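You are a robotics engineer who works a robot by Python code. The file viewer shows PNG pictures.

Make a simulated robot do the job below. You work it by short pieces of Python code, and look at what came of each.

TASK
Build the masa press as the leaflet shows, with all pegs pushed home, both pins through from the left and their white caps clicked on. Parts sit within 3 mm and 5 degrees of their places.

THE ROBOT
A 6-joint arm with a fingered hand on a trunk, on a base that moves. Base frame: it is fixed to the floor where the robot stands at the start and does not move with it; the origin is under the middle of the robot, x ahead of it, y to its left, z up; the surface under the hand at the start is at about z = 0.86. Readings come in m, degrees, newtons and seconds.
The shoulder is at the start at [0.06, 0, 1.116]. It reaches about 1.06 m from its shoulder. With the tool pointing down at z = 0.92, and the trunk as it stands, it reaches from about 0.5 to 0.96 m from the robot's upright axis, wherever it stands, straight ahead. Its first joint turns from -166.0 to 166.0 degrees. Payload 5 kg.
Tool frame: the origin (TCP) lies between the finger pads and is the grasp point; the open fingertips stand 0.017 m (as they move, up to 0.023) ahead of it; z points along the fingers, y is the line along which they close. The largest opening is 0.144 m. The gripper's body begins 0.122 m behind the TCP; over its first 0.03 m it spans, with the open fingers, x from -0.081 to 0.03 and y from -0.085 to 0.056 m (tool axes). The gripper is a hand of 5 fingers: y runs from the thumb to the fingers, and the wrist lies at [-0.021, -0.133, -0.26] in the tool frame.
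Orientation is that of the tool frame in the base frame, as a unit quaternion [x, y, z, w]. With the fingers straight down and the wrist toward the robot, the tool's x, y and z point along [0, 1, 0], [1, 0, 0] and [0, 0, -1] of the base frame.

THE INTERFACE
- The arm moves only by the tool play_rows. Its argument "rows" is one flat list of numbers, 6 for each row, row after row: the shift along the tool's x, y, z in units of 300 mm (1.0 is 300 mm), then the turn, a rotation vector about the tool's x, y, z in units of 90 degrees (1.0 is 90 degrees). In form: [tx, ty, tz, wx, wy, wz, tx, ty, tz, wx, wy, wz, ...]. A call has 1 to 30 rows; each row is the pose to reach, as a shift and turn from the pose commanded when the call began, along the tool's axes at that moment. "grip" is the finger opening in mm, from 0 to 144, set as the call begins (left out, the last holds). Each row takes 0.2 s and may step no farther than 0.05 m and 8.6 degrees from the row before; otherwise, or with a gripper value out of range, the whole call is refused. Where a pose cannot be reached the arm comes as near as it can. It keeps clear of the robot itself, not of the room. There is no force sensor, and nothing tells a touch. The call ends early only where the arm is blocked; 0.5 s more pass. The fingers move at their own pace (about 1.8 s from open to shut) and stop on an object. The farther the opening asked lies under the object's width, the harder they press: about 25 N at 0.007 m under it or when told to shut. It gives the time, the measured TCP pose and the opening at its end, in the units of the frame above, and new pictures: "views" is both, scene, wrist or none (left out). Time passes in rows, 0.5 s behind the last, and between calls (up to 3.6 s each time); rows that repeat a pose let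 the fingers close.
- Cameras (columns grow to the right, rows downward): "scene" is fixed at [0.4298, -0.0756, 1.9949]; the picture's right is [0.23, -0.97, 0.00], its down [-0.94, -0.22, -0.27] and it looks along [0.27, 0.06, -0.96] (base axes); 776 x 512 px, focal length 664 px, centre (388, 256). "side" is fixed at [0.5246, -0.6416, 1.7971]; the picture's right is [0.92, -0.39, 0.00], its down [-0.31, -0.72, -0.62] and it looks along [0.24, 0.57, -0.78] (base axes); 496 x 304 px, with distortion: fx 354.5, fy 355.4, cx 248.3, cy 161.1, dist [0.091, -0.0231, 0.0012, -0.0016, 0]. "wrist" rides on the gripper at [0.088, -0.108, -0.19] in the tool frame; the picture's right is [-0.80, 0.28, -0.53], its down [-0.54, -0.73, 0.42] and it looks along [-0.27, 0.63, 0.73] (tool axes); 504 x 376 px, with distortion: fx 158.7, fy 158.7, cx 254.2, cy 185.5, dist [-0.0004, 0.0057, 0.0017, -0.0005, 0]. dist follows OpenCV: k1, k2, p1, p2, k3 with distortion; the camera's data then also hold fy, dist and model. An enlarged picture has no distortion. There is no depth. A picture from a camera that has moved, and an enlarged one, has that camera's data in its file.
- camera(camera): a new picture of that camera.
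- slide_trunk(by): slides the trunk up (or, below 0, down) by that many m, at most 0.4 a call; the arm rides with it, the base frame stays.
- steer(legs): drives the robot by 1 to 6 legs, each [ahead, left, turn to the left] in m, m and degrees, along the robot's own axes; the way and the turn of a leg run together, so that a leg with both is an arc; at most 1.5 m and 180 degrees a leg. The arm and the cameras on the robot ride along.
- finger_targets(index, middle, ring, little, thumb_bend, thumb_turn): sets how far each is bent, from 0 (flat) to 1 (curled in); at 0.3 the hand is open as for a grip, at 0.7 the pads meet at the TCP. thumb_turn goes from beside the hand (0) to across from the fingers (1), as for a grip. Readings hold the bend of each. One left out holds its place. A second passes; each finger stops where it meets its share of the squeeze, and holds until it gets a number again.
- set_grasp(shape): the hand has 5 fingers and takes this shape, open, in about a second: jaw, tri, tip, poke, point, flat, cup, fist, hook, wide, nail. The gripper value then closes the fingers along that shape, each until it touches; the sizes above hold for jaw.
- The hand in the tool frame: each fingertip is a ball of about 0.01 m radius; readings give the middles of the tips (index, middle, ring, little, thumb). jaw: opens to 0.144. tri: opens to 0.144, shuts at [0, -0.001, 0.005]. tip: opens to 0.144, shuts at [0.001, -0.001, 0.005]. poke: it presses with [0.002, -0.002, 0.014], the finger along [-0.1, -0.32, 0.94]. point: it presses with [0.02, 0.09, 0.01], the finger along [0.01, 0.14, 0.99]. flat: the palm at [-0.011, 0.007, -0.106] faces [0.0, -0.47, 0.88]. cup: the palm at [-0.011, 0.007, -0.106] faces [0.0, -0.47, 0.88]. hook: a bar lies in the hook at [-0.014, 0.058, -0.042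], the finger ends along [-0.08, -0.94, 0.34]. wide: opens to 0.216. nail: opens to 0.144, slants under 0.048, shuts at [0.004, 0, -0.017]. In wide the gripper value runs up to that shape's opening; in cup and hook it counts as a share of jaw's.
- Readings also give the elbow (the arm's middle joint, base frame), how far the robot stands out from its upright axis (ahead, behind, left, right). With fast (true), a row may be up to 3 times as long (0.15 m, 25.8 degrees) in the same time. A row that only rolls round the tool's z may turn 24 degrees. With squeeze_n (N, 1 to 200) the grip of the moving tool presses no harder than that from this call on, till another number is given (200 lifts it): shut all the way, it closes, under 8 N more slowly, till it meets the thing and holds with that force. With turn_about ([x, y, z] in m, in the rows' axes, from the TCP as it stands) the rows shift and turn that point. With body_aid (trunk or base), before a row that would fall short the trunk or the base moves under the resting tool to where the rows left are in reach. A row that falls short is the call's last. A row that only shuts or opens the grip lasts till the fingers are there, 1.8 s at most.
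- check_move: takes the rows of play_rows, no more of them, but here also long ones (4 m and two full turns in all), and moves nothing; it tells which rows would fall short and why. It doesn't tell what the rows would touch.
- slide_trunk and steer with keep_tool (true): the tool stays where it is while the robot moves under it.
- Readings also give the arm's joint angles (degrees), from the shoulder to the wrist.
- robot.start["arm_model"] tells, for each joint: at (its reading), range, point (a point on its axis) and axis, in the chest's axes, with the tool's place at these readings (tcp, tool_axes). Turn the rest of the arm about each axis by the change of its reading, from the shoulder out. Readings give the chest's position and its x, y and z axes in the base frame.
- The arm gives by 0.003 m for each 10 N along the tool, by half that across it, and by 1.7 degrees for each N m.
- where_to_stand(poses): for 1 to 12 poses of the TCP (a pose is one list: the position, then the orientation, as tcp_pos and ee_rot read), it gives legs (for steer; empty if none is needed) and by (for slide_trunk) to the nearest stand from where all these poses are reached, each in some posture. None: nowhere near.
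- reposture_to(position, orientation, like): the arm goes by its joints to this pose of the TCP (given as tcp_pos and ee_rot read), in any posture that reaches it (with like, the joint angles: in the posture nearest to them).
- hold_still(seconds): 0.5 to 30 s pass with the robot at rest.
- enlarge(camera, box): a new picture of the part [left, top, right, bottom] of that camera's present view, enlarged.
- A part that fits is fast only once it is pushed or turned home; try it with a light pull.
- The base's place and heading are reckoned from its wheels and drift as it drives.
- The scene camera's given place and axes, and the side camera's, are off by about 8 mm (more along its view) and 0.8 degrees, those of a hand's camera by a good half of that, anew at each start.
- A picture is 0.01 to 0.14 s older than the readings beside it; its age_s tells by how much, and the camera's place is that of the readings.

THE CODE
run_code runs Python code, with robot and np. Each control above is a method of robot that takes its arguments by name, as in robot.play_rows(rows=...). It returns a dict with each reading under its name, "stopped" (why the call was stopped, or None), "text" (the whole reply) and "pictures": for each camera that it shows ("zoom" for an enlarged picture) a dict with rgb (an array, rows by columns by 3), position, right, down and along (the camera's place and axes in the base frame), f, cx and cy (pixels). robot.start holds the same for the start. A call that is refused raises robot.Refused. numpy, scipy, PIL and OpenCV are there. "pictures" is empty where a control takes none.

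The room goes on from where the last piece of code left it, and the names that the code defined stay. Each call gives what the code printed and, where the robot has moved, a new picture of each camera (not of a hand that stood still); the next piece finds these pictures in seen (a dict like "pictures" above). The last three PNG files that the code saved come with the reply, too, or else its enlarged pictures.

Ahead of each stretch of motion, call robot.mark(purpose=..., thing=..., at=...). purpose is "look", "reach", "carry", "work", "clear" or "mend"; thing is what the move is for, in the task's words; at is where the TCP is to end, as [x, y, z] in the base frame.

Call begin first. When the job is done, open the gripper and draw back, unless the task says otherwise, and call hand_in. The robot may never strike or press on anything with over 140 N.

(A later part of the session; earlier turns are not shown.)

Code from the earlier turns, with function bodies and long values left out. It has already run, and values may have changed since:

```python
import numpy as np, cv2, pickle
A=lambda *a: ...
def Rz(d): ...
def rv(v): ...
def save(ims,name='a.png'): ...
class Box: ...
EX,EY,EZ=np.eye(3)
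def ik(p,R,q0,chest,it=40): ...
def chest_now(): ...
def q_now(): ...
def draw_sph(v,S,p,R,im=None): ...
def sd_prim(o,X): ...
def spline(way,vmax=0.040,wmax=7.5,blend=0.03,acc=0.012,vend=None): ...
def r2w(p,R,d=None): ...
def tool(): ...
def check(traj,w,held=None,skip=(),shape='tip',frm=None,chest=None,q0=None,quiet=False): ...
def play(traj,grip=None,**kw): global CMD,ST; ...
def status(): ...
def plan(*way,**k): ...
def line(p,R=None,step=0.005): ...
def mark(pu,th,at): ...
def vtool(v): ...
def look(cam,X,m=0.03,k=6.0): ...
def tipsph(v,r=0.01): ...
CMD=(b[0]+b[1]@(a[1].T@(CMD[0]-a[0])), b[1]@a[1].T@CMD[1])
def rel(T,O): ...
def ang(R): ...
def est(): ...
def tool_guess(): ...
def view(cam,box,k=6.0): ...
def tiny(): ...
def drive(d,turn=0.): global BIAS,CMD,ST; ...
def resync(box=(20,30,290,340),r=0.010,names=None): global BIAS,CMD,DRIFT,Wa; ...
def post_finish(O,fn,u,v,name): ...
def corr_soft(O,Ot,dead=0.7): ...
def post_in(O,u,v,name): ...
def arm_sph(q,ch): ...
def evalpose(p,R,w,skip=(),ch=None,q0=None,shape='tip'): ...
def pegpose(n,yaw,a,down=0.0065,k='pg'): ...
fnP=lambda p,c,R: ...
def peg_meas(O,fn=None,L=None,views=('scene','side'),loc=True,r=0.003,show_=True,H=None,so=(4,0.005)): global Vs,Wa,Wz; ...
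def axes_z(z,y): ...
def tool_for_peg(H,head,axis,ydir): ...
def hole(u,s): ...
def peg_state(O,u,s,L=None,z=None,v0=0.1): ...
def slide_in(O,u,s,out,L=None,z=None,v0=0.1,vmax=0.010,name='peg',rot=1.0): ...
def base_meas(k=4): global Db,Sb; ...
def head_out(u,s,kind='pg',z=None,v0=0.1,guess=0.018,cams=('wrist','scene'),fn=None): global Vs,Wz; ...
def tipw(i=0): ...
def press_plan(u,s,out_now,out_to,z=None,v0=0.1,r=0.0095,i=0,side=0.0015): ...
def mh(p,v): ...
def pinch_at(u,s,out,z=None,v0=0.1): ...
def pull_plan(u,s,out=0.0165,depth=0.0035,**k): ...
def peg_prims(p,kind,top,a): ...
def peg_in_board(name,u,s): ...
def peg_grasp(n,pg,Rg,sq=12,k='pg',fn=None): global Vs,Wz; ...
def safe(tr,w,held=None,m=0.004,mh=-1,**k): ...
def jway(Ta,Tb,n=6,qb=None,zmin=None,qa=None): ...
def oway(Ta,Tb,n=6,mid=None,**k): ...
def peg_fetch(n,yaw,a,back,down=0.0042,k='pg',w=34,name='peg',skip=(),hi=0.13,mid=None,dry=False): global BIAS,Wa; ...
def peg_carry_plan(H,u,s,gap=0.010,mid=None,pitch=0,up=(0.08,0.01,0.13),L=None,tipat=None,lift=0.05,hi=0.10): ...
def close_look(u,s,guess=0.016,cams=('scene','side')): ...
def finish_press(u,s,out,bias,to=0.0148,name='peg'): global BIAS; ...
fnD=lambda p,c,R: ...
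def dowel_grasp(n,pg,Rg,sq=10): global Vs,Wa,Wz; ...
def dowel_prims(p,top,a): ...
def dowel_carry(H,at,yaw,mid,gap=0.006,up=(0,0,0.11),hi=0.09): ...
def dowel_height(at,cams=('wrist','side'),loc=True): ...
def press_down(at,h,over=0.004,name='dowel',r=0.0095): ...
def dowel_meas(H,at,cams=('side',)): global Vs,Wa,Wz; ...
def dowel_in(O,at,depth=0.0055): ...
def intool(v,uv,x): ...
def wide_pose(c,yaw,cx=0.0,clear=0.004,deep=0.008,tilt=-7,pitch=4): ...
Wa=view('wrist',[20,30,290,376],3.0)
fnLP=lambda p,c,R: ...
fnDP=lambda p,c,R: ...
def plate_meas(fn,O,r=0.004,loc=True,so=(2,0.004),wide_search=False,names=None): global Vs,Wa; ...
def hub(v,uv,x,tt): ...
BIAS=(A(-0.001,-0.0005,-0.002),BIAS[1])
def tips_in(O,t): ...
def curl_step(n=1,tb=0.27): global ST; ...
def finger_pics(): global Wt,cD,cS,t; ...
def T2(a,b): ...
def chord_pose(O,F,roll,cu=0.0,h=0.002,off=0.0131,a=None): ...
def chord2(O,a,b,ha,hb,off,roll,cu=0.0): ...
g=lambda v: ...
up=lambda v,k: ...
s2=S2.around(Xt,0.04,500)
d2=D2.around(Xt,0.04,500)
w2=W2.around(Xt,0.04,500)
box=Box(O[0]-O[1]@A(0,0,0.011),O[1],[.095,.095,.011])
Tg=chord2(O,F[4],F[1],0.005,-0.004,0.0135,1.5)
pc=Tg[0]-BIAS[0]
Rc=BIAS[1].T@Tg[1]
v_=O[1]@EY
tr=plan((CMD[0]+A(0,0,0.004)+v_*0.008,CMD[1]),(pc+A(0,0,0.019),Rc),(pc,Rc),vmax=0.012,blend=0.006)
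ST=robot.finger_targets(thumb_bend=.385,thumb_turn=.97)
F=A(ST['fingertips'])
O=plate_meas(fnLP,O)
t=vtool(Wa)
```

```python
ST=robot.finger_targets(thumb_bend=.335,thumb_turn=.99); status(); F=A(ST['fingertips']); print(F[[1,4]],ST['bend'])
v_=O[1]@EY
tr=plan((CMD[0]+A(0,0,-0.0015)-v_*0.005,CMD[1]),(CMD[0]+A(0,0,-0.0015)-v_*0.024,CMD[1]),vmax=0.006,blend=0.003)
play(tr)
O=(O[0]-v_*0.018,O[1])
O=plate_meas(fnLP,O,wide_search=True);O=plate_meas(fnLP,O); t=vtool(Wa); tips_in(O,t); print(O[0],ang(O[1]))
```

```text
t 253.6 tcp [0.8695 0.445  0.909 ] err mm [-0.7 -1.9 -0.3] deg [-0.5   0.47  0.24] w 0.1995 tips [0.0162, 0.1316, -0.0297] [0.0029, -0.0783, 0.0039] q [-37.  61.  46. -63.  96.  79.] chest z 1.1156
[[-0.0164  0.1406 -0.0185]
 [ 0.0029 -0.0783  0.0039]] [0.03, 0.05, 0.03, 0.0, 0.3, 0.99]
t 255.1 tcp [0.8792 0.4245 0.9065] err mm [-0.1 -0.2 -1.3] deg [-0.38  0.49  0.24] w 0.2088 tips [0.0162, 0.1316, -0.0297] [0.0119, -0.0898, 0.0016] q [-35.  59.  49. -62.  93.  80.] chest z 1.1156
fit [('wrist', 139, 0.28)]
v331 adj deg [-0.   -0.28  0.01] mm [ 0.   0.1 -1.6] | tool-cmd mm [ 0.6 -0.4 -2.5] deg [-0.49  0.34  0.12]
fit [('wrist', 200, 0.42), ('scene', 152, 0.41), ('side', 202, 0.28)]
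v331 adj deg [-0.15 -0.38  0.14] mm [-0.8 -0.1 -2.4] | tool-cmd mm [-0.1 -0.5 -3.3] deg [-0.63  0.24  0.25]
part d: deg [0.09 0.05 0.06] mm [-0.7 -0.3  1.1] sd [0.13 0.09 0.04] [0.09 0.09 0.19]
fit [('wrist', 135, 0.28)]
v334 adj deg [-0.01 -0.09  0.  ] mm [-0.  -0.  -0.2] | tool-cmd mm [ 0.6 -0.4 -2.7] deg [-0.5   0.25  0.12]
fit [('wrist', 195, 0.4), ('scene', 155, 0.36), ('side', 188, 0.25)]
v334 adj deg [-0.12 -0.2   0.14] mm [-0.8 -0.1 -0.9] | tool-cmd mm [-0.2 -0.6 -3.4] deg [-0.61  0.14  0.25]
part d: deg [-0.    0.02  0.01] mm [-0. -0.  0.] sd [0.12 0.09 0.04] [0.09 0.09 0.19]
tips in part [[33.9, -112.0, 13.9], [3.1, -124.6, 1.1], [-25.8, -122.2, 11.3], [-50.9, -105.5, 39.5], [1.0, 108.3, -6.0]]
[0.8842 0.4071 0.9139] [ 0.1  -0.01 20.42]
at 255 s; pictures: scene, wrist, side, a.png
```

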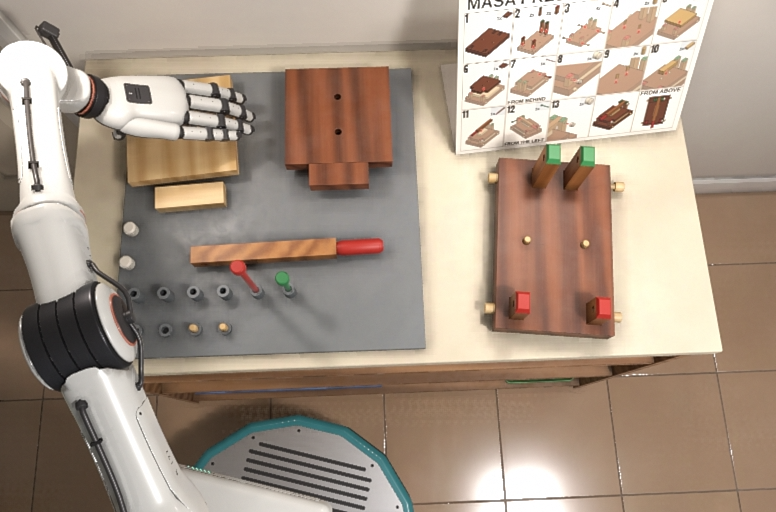

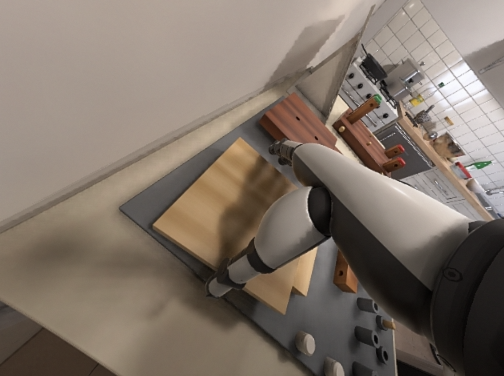

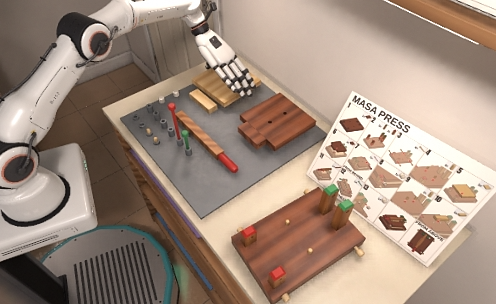

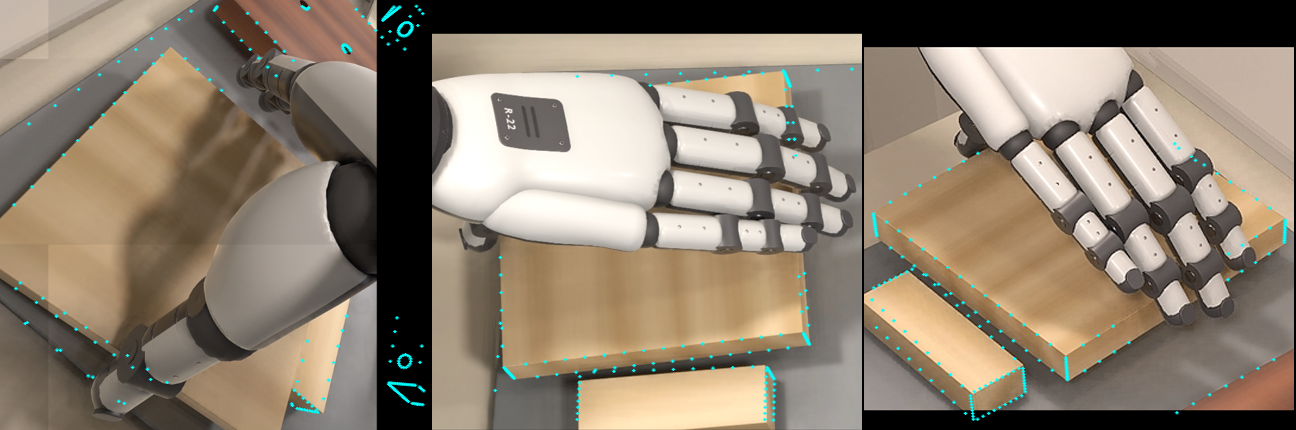

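```python
mark('mend','light plate',CMD[0]+A(0,0,0.035))
v_=O[1]@EY
play(plan((CMD[0]+v_*0.013+A(0,0,0.002),CMD[1]),(CMD[0]+v_*0.013+A(0,0,0.035),CMD[1]),vmax=0.02,blend=0.008))
print(ST['fingertips'][4],ST['bend'])
ST=robot.finger_targets(thumb_bend=.55,thumb_turn=1.0); print(ST['fingertips'][4],ST['bend'],ST['clock'],ST['stopped'])
W2=view('wrist',[170,170,330,330],4); t=tool_guess(); save([draw_sph(W2,tipsph(W2),*t)],'a.png')
```

```text
t 256.3 tcp [0.8744 0.4363 0.9427] err mm [-0.4 -0.6 -0.2] deg [-0.38  0.49  0.24] w 0.2068 tips [0.0162, 0.1316, -0.0297] [-0.004, -0.0871, -0.0006] q [-36.  58.  46. -64.  98.  76.] chest z 1.1155
[-0.004, -0.0871, -0.0006] [0.03, 0.05, 0.03, 0.0, 0.28, 1.0]
[-0.0045, -0.067, 0.0064] [0.03, 0.05, 0.03, 0.0, 0.3, 1.0] 257.4 None
at 257 s; pictures: scene, wrist, side, a.png
```

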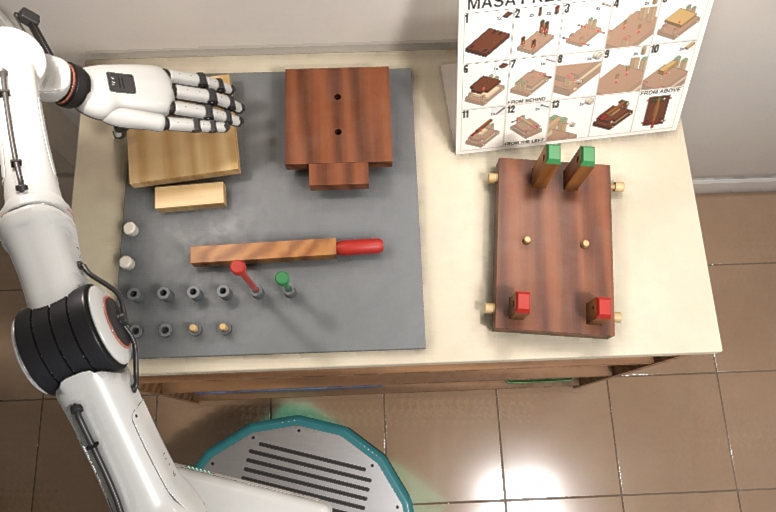

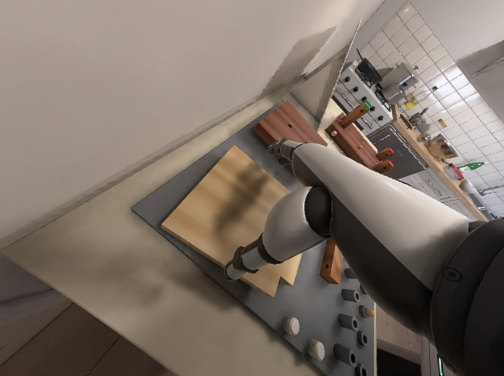

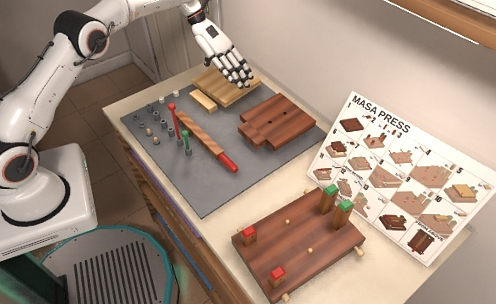

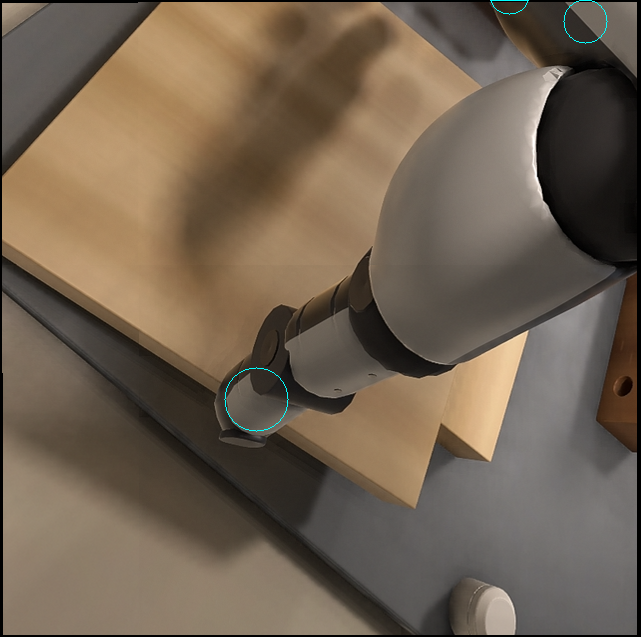

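```python
def thumb_pic(name='a.png'):
    global s2,d2,w2,t
    t=tool_guess(); F=A(ST['fingertips']); Xt=t[0]+t[1]@(F[4]+A(0,0.0,-0.025))
    S2=look('scene',[Xt],0.05); D2=look('side',[Xt],0.05); W2=view('wrist',[190,170,320,330],5)
    s2=S2.around(Xt,0.055,500); d2=D2.around(Xt,0.055,500); w2=W2.around(Xt,0.06,500)
    save([(255*(draw_sph(v,tipsph(v),*t)/255.)**0.6).astype(np.uint8) for v in (s2,d2,w2)],name)
thumb_pic('b.png')
ST=robot.finger_targets(thumb_bend=.8,thumb_turn=1.0); print(ST['fingertips'][4],ST['bend'],ST['clock'],ST['stopped'])
thumb_pic()
```

```text
[-0.0014, -0.0158, 0.007] [0.03, 0.05, 0.03, 0.0, 0.3, 1.0] 258.7 None
at 259 s; pictures: scene, wrist, side, b.png, a.png
```

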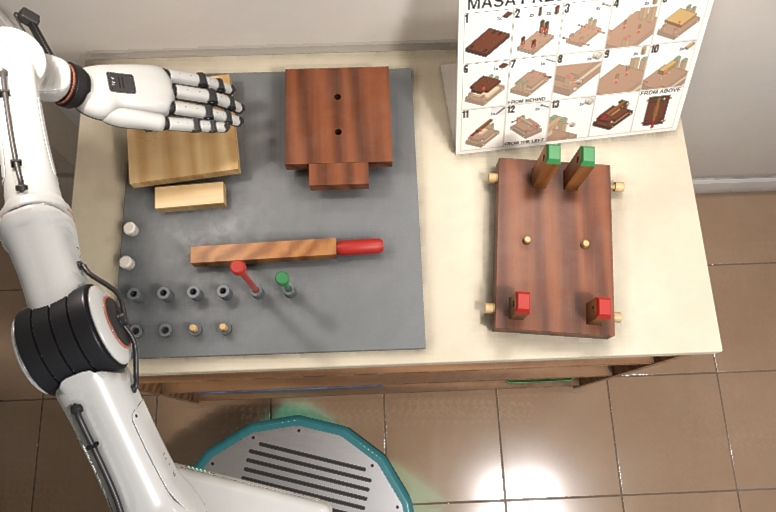

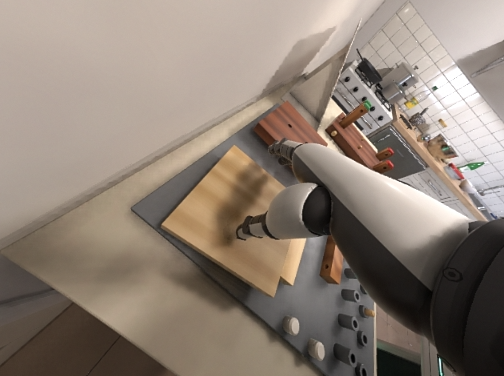

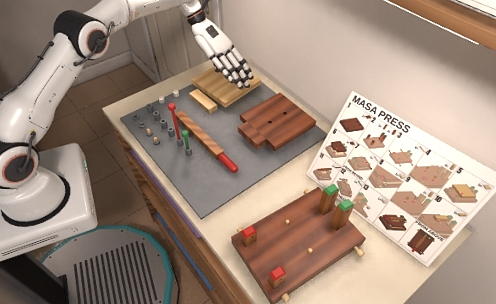

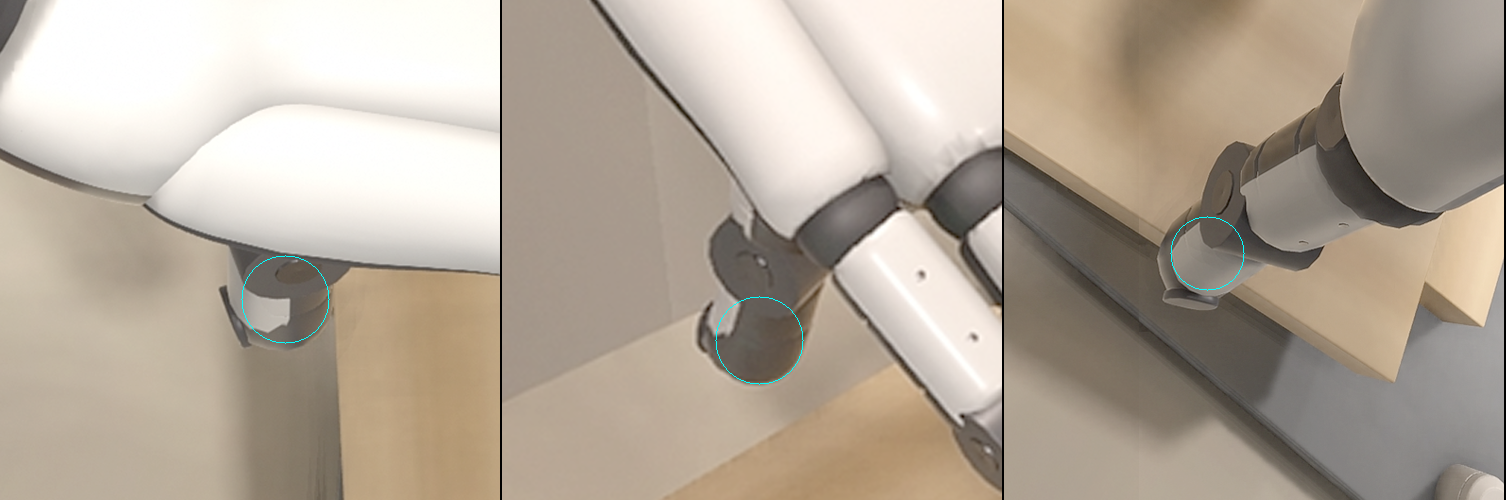

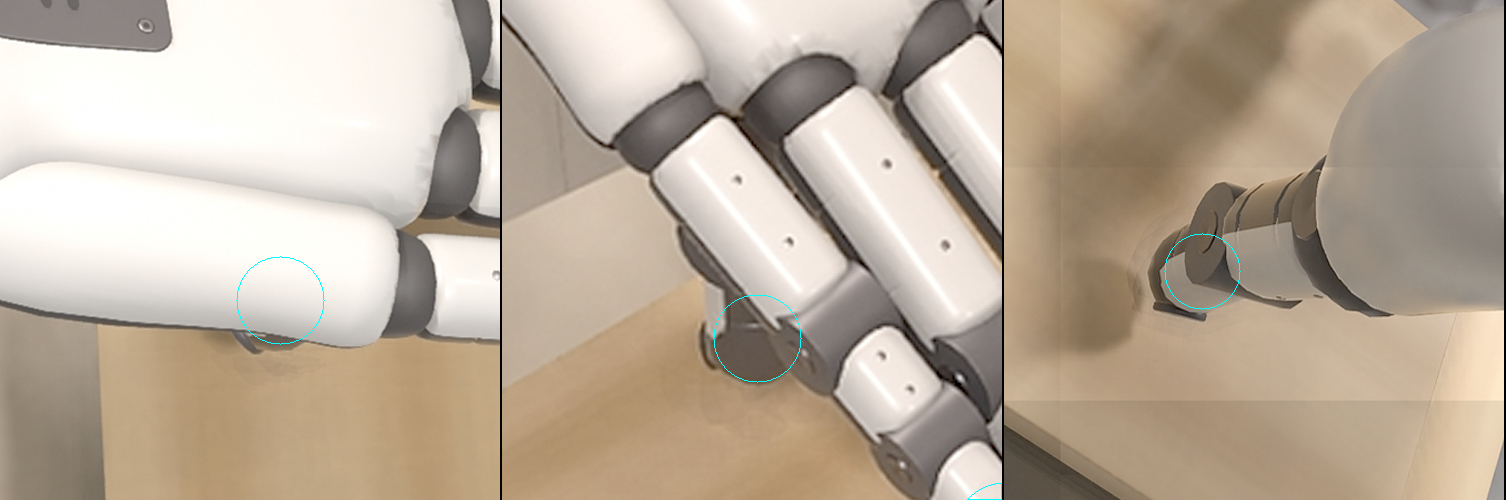

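```python
ST=robot.finger_targets(thumb_bend=.45,thumb_turn=1.0); print(ST['fingertips'][4],ST['bend'],ST['clock'],ST['stopped']); print(ST['text'][:200])
tiny()
```

```text
[0.0027, -0.0319, 0.0094] [0.03, 0.05, 0.03, 0.0, 0.3, 1.0] 260.0 None
clock: 260.0
tcp_pos: [0.8746, 0.4359, 0.9425]
ee_rot: [0.97, 0.242, 0.008, -0.033]
width: 0.1537
shape: fingers
bend: [0.03, 0.05, 0.03, 0.0, 0.3, 1.0]
fingertips: [[0.0162, 0.1316, -0.0297], [-0.016
at 260 s; pictures: scene, wrist, side
```

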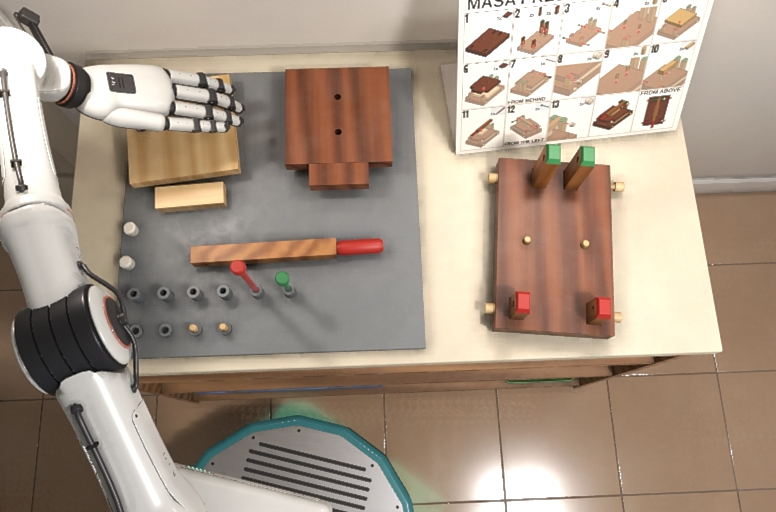

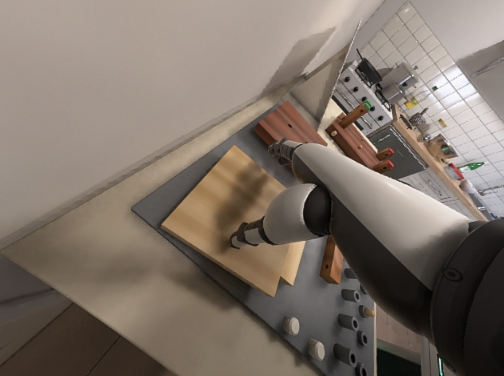

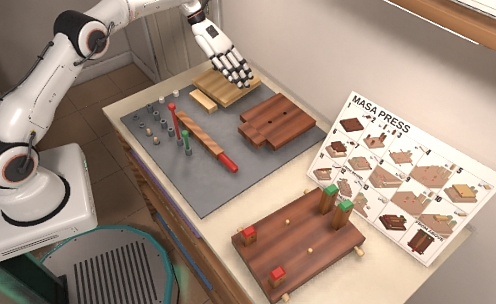

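```python
ST=robot.finger_targets(thumb_bend=.12,thumb_turn=.98,middle=.15,index=.075,ring=.075); print(A(ST['fingertips']),ST['bend'],ST['clock'],ST['stopped'])
O=plate_meas(fnLP,O); t=vtool(Wa); tips_in(O,t); print(O[0],ang(O[1]))
```

```text
[[ 0.0156  0.1264 -0.0233]
 [-0.0161  0.1194 -0.0033]
 [-0.045   0.1273 -0.023 ]
 [-0.0661  0.1125 -0.0572]
 [ 0.0068 -0.0991 -0.0025]] [0.07, 0.15, 0.07, 0.0, 0.26, 0.95] 261.0 None
fit [('wrist', 204, 0.34)]
v344 adj deg [0.01 0.32 0.03] mm [-0.4 -0.6  1.2] | tool-cmd mm [ 0.2 -1.  -1.5] deg [-0.48  0.57  0.16]
fit [('wrist', 254, 0.34), ('scene', 162, 0.44), ('side', 203, 0.26)]
v344 adj deg [-0.02  0.24  0.11] mm [-1.  -0.6  1.1] | tool-cmd mm [-0.4 -1.  -1.6] deg [-0.51  0.49  0.23]
part d: deg [ 0.04 -0.1   1.27] mm [-0.1 -0.1  0.4] sd [0.11 0.1  0.04] [0.08 0.08 0.17]
tips in part [[30.8, -94.0, 44.0], [-1.0, -89.3, 23.6], [-29.3, -101.4, 42.0], [-52.6, -91.1, 76.4], [-2.4, 130.1, 35.8]]
[0.8842 0.4063 0.9137] [ 0.12 -0.12 21.68]
at 261 s; pictures: scene, wrist, side, a.png
```

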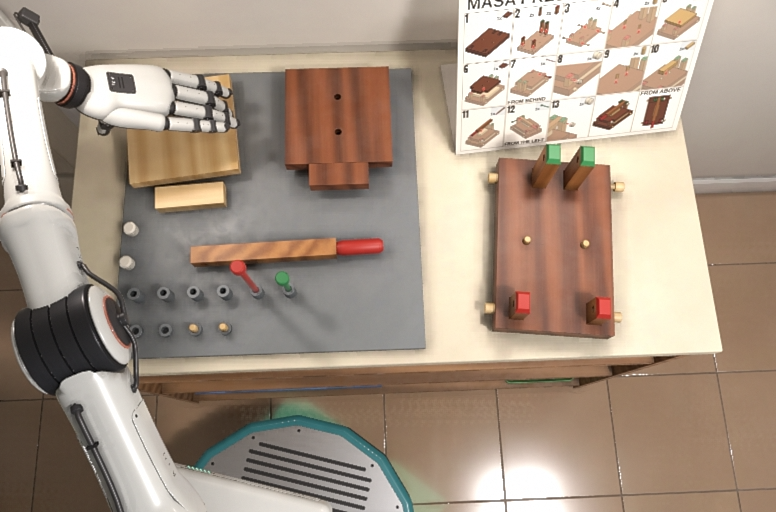

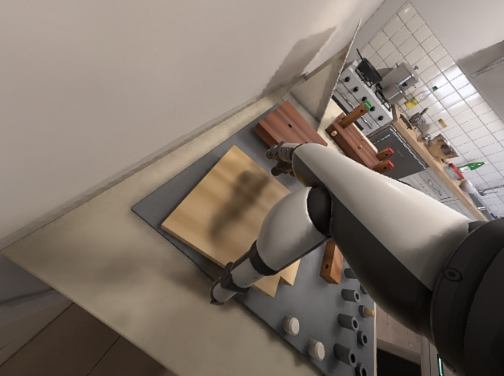

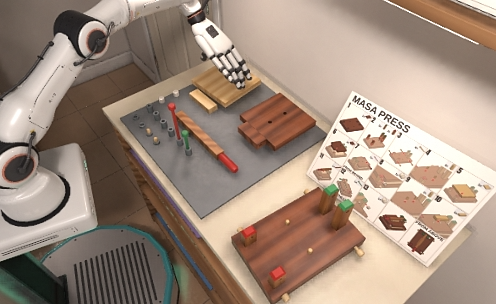

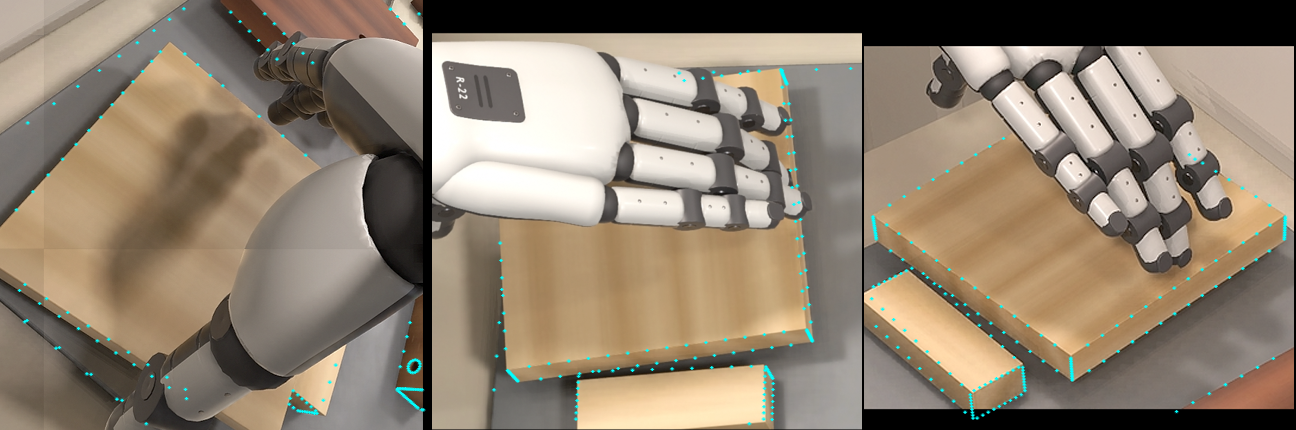

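```python
F=A(ST['fingertips'])
Tg=chord2(O,A(0.005,-0.0925,-0.001),F[1],0.0035,0.0065,0.012,1.0); X=F@Tg[1].T+Tg[0]
box=Box(O[0]-O[1]@A(0,0,0.011),O[1],[.095,.095,.011])
print(np.round((sd_prim(box,X)-0.01)*1000,1),np.round((X-O[0])@O[1]*1000).tolist(),'pitch',np.degrees(np.arcsin(-Tg[1][2,1])))
pc=Tg[0]-BIAS[0]; Rc=BIAS[1].T@Tg[1]
mark('mend','light plate',Tg[0])
play(plan((pc+A(0,0,0.022),Rc),(pc,Rc),vmax=0.012,blend=0.005))
O=plate_meas(fnLP,O); t=vtool(Wa); tips_in(O,t); print(O[0],ang(O[1]))
```

```text
[11.5  2.  16.3 37.9  7.6] [[32.0, -111.0, 14.0], [-0.0, -107.0, -6.0], [-28.0, -118.0, 12.0], [-51.0, -106.0, 47.0], [1.0, 113.0, -2.0]] pitch 1.4013565769094707
t 262.3 tcp [0.8828 0.4211 0.9072] err mm [-0.2 -0.3 -1.2] deg [-0.29  0.5  -0.16] w 0.214 tips [0.0156, 0.1264, -0.0233] [0.0046, -0.1029, -0.0059] q [-36.  61.  46. -65.  96.  79.] chest z 1.1156
fit [('wrist', 127, 0.24)]
v347 adj deg [-0.05 -0.01 -0.39] mm [ 0.1 -1.3 -1.2] | tool-cmd mm [ 0.3 -2.3 -2.7] deg [-0.53  0.56 -0.23]
fit [('wrist', 192, 0.4), ('scene', 151, 0.33), ('side', 192, 0.24)]
v347 adj deg [-0.19 -0.36 -0.33] mm [-0.3 -1.2 -2.5] | tool-cmd mm [-0.1 -2.2 -3.9] deg [-0.67  0.21 -0.18]
part d: deg [-0.02  0.09  0.08] mm [-0.1  0.5  0.3] sd [0.13 0.1  0.04] [0.09 0.09 0.19]
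tips in part [[30.3, -112.2, 12.1], [-1.4, -107.8, -8.6], [-29.9, -118.7, 10.2], [-51.8, -105.6, 42.5], [-1.4, 115.4, -1.7]]
[0.8841 0.4061 0.9139] [ 0.12 -0.02 21.76]
at 262 s; pictures: scene, wrist, side, a.png
```

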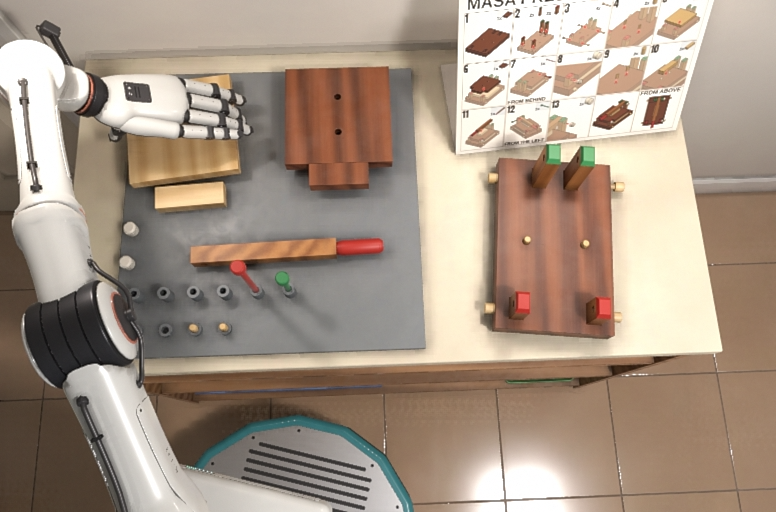

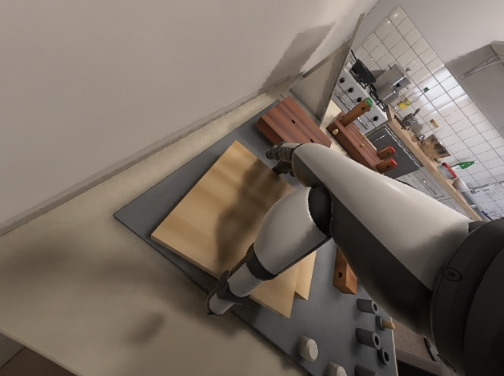

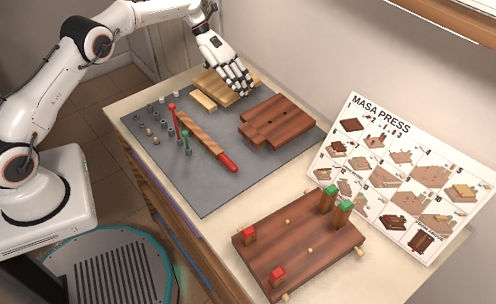

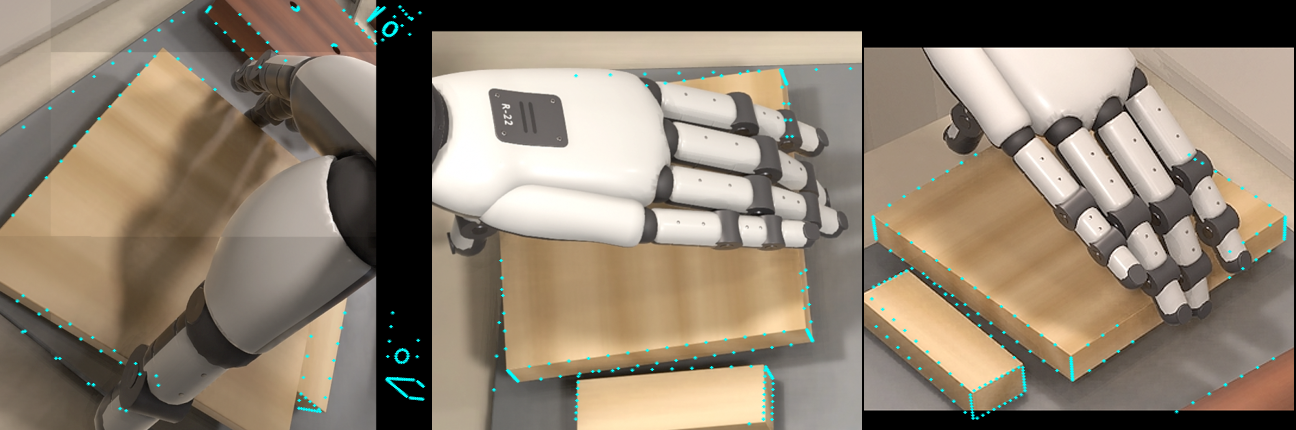

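```python
def pr(): print(ST['clock'],ST['fingertips'][1],ST['fingertips'][4],ST['bend'],np.round((tool()[0]-CMD[0])*1000,1),ang(tool()[1]@CMD[1].T))
ST=robot.finger_targets(thumb_bend=.62,thumb_turn=1.0); pr()
ST=robot.hold_still(seconds=1.0); pr()
O=plate_meas(fnLP,O,wide_search=True,so=(4,0.005));O=plate_meas(fnLP,O,so=(4,0.005)); t=vtool(Wa); tips_in(O,t); print(O[0],ang(O[1]))
```

```text
263.5 [-0.0177, 0.1304, -0.0121] [-0.0029, -0.0788, 0.0029] [0.07, 0.1, 0.07, 0.0, 0.19, 1.0] [ 0.5 -0.3 -0.8] [-0.18  0.52 -0.27]
264.5 [-0.0134, 0.1317, -0.0117] [-0.0036, -0.0781, 0.0017] [0.08, 0.1, 0.07, 0.0, 0.18, 1.0] [ 1.  -0.9 -0.5] [-0.15  0.41 -0.27]
fit [('wrist', 130, 0.33)]
v350 adj deg [ 0.18 -0.36 -0.11] mm [1.2 1.1 1.5] | tool-cmd mm [ 1.6 -1.2 -1.2] deg [-0.35  0.2  -0.34]
fit [('wrist', 191, 0.37), ('scene', 155, 0.36), ('side', 192, 0.24)]
v350 adj deg [ 0.09 -0.45 -0.01] mm [0.5 1.1 0.9] | tool-cmd mm [ 0.8 -1.2 -1.7] deg [-0.44  0.11 -0.24]
part d: deg [-3.12 -0.89 -1.21] mm [-0.7 -0.5  0.5] sd [0.12 0.08 0.04] [0.09 0.09 0.18]
fit [('wrist', 133, 0.36)]
v353 adj deg [ 0.04 -0.1   0.  ] mm [-0.  0.  0.] | tool-cmd mm [ 1.5 -1.1 -1.2] deg [-0.31  0.11 -0.34]
fit [('wrist', 195, 0.4), ('scene', 177, 0.29), ('side', 201, 0.23)]
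v353 adj deg [-0.05 -0.17  0.09] mm [-0.7  0.  -0.4] | tool-cmd mm [ 0.8 -1.2 -1.6] deg [-0.4   0.03 -0.25]
part d: deg [0.01 0.   0.  ] mm [ 0. -0.  0.] sd [0.12 0.08 0.04] [0.09 0.09 0.18]
tips in part [[28.8, -98.4, 8.9], [0.1, -104.7, -5.6], [-32.6, -104.4, 5.1], [-53.9, -91.2, 37.4], [-2.3, 105.7, -2.8]]
[0.8894 0.3926 0.9151] [-3.13 -0.22 23.55]
at 264 s; pictures: scene, wrist, side, a.png
```

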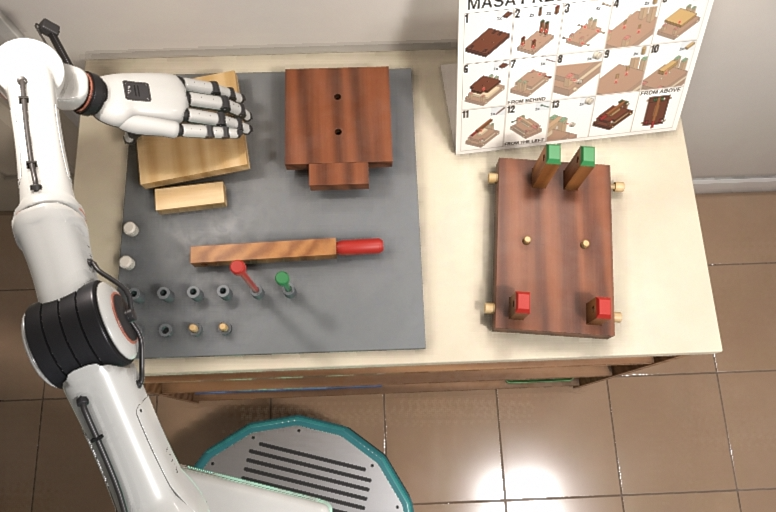

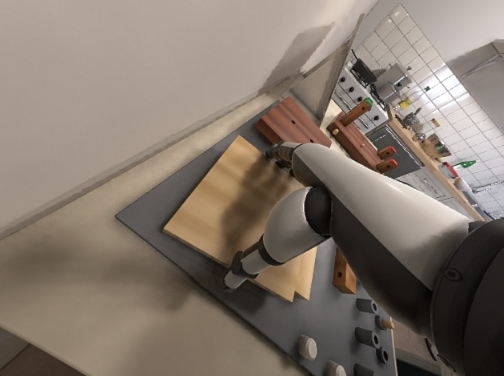

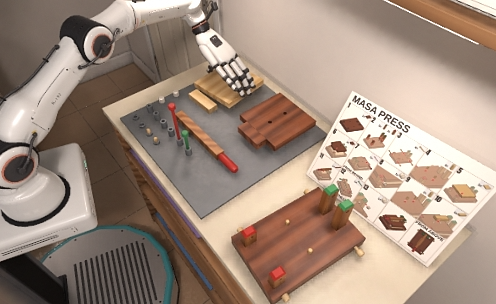

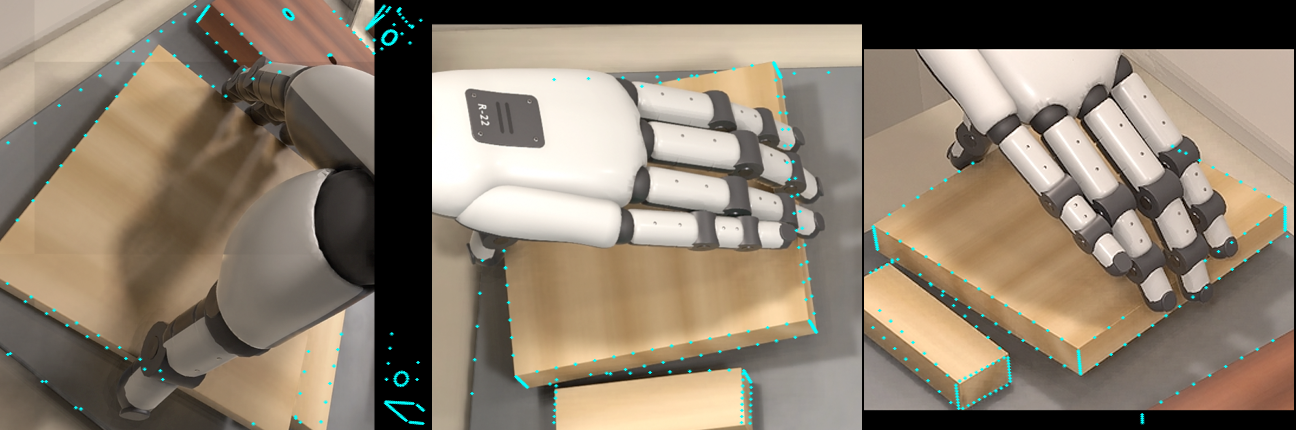

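```python
H0=rel(t,O); O0=O
thumb_pic('b.png')
mark('carry','light plate',CMD[0]+A(0,0,0.012))
play(line(CMD[0]+A(0,0,0.012),step=0.004)); pr()
O=(O0[0]+A(0,0,0.007),O0[1])
O=plate_meas(fnLP,O,r=0.007,so=(4,0.005)); O=plate_meas(fnLP,O,so=(4,0.005)); t=vtool(Wa); tips_in(O,t); print((O[0]-O0[0])*1000,ang(O0[1].T@O[1]))
```

```text
t 265.7 tcp [0.8839 0.4207 0.9206] err mm [ 0.9 -0.7  0.2] deg [-0.32  0.6  -0.04] w 0.1779 tips [0.0146, 0.1251, -0.0223] [-0.0065, -0.064, 0.0063] q [-36.  60.  45. -65.  97.  77.] chest z 1.1155
265.7 [-0.0131, 0.1194, -0.0055] [-0.0065, -0.064, 0.0063] [0.08, 0.15, 0.07, 0.0, 0.29, 1.0] [ 0.9 -0.7  0.2] [-0.32  0.6  -0.04]
fit [('wrist', 141, 0.33)]
v359 adj deg [-0.06 -0.03  0.02] mm [ 0.1  0.2 -0.8] | tool-cmd mm [ 1.7 -1.  -2. ] deg [-0.37  0.08 -0.32]
coarse [-3.5  7.  -1.2]
fit [('wrist', 203, 0.47), ('scene', 150, 0.48), ('side', 182, 0.2)]
v359 adj deg [-0.37 -0.2   0.14] mm [-0.8  0.1 -2.7] | tool-cmd mm [ 0.7 -1.  -3.9] deg [-0.68 -0.09 -0.2 ]
part d: deg [-4.18 -1.09  0.33] mm [-1.7  4.  -5. ] sd [0.12 0.09 0.04] [0.09 0.09 0.19]
fit [('wrist', 141, 0.37)]
v362 adj deg [-0.01 -0.02  0.  ] mm [-0.   0.  -0.1] | tool-cmd mm [ 1.6 -0.9 -2.1] deg [-0.37  0.05 -0.32]
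fit [('wrist', 200, 0.43), ('scene', 155, 0.5), ('side', 187, 0.24)]
v362 adj deg [-0.31 -0.16  0.13] mm [-0.9 -0.  -1.8] | tool-cmd mm [ 0.7 -1.  -3.8] deg [-0.67 -0.08 -0.19]
part d: deg [-0.06  0.02 -0.01] mm [ 0.   0.  -0.7] sd [0.12 0.09 0.04] [0.09 0.09 0.2 ]
tips in part [[26.8, -110.8, 7.7], [-0.3, -104.1, -9.7], [-33.0, -117.4, 4.9], [-54.7, -106.3, 37.9], [-3.6, 79.2, 5.4]]
[-5.1965 11.0069  0.8293] [-4.32  0.7   0.33]
at 266 s; pictures: scene, wrist, side, b.png, a.png
```

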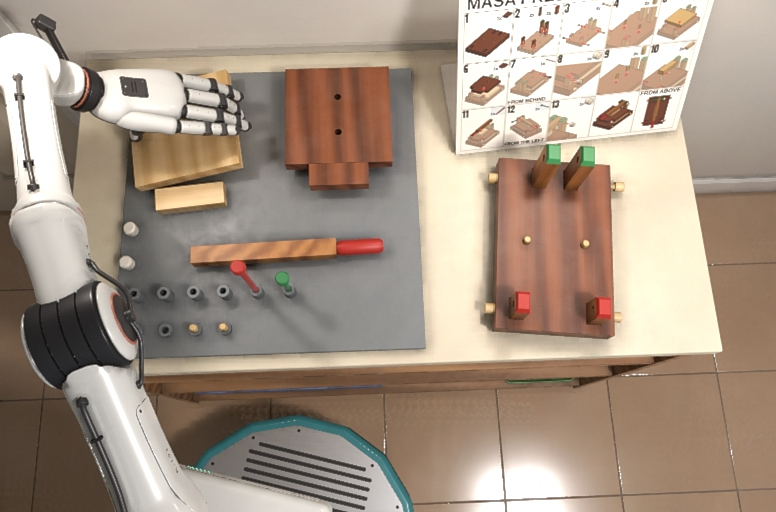

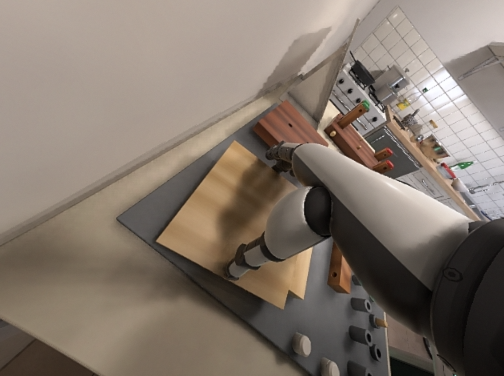

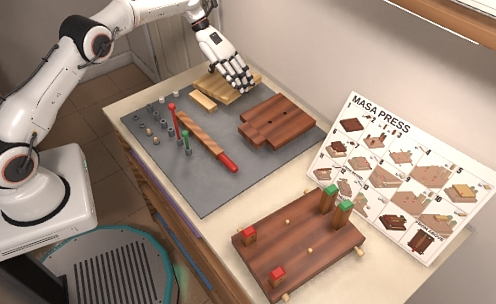

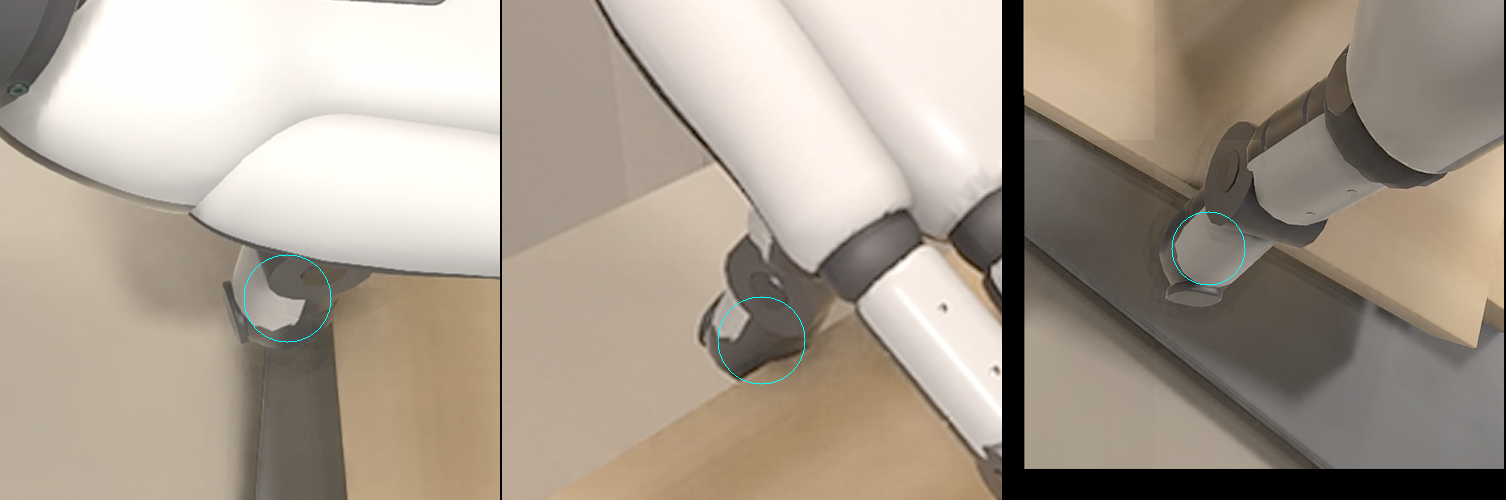

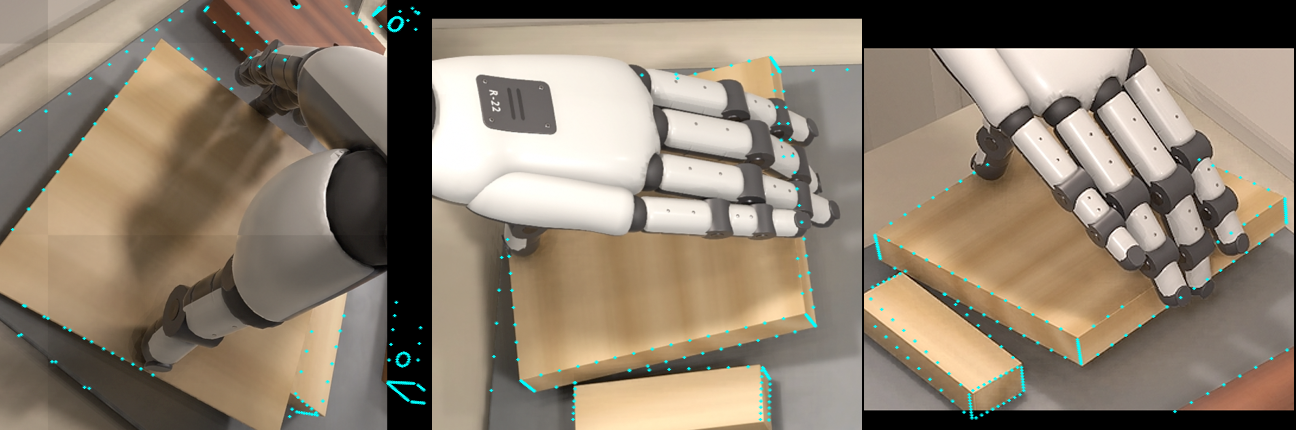

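```python
ut=Rz(15)@EX; vt=Rz(15)@EY
tl=ang(Rz(-np.degrees(np.arctan2(O[1][1,0],O[1][0,0])))@O[1]); print(O[0],tl)
piv=ut*(O[0]@ut)+vt*0.1766+EZ*0.8917
M=rv(ut*np.radians(7.3)); p1=piv+M@(CMD[0]-piv); R1=M@CMD[1]
mark('mend','light plate',p1+A(0,0,0.05))
tr=line(p1,R1,step=0.003); tr=[(piv+rv(ut*np.radians(7.3*s))@(CMD[0]-piv),rv(ut*np.radians(7.3*s))@CMD[1]) for s in (.2,.45,.7,.9,1.)]
tr+=spline([(p1,R1),(p1+A(0,0,0.004)-vt*0.003,R1),(p1+A(0,0,0.012)-vt*0.008,R1),(p1+A(0,0,0.07)-vt*0.03,rv(ut*np.radians(8))@R1)],vmax=0.025,blend=0.003,acc=0.008)
check(tr,0.2,shape='wide')
play(tr)
O=(A(0.886,0.400,0.9137),Rz(24))
O=plate_meas(fnLP,O,wide_search=True,so=(4,0.005),loc=False);O=plate_meas(fnLP,O,so=(4,0.005)); print(O[0],ang(O[1]))
```

```text
[0.8842 0.4036 0.916 ] [-7.41  1.14  0.07]
rows 11 | hand [('mat', 39, 4)] | held [] | ik bad [] | q end [-28.  48.  53. -47.  89.  71.] max dq [2. 2. 2. 3. 3. 2.] min|q5| 89.0
t 268.3 tcp [0.8916 0.3894 0.9901] err mm [-0.1  0.5 -0.3] deg [-0.69  0.22  0.15] w 0.1511 tips [0.0152, 0.1263, -0.0228] [-0.0078, -0.0361, 0.0084] q [-28.  49.  53. -48.  90.  71.] chest z 1.1155
fit [('wrist', 252, 0.22), ('scene', 92, 0.78), ('side', 199, 0.32)]
v365 adj deg [-0.28  0.08  0.51] mm [-1.6  0.5  1.6] | tool-cmd mm [ 0.  -0.4 -0.4] deg [-0.66  0.13  0.2 ]
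part d: deg [ 0.05 -0.01  0.5 ] mm [-0.9  0.   0.5] sd [0.12 0.14 0.06] [0.09 0.12 0.21]
fit [('wrist', 214, 0.41)]
v368 adj deg [-0.53 -0.04  0.31] mm [-4.4 -1.3 -1.3] | tool-cmd mm [-2.8 -2.2 -3.4] deg [-0.91  0.01 -0.  ]
fit [('wrist', 250, 0.24), ('scene', 95, 0.58), ('side', 202, 0.35)]
v368 adj deg [-0.29  0.08  0.52] mm [-1.7  0.5  1.6] | tool-cmd mm [-0.  -0.4 -0.5] deg [-0.66  0.13  0.2 ]
part d: deg [-0.07  0.01 -0.07] mm [-0.7  0.7 -0.1] sd [0.12 0.14 0.06] [0.1  0.12 0.22]
[0.8851 0.4011 0.9135] [-0.02  0.   23.93]
at 268 s; pictures: scene, wrist, side, a.png
```

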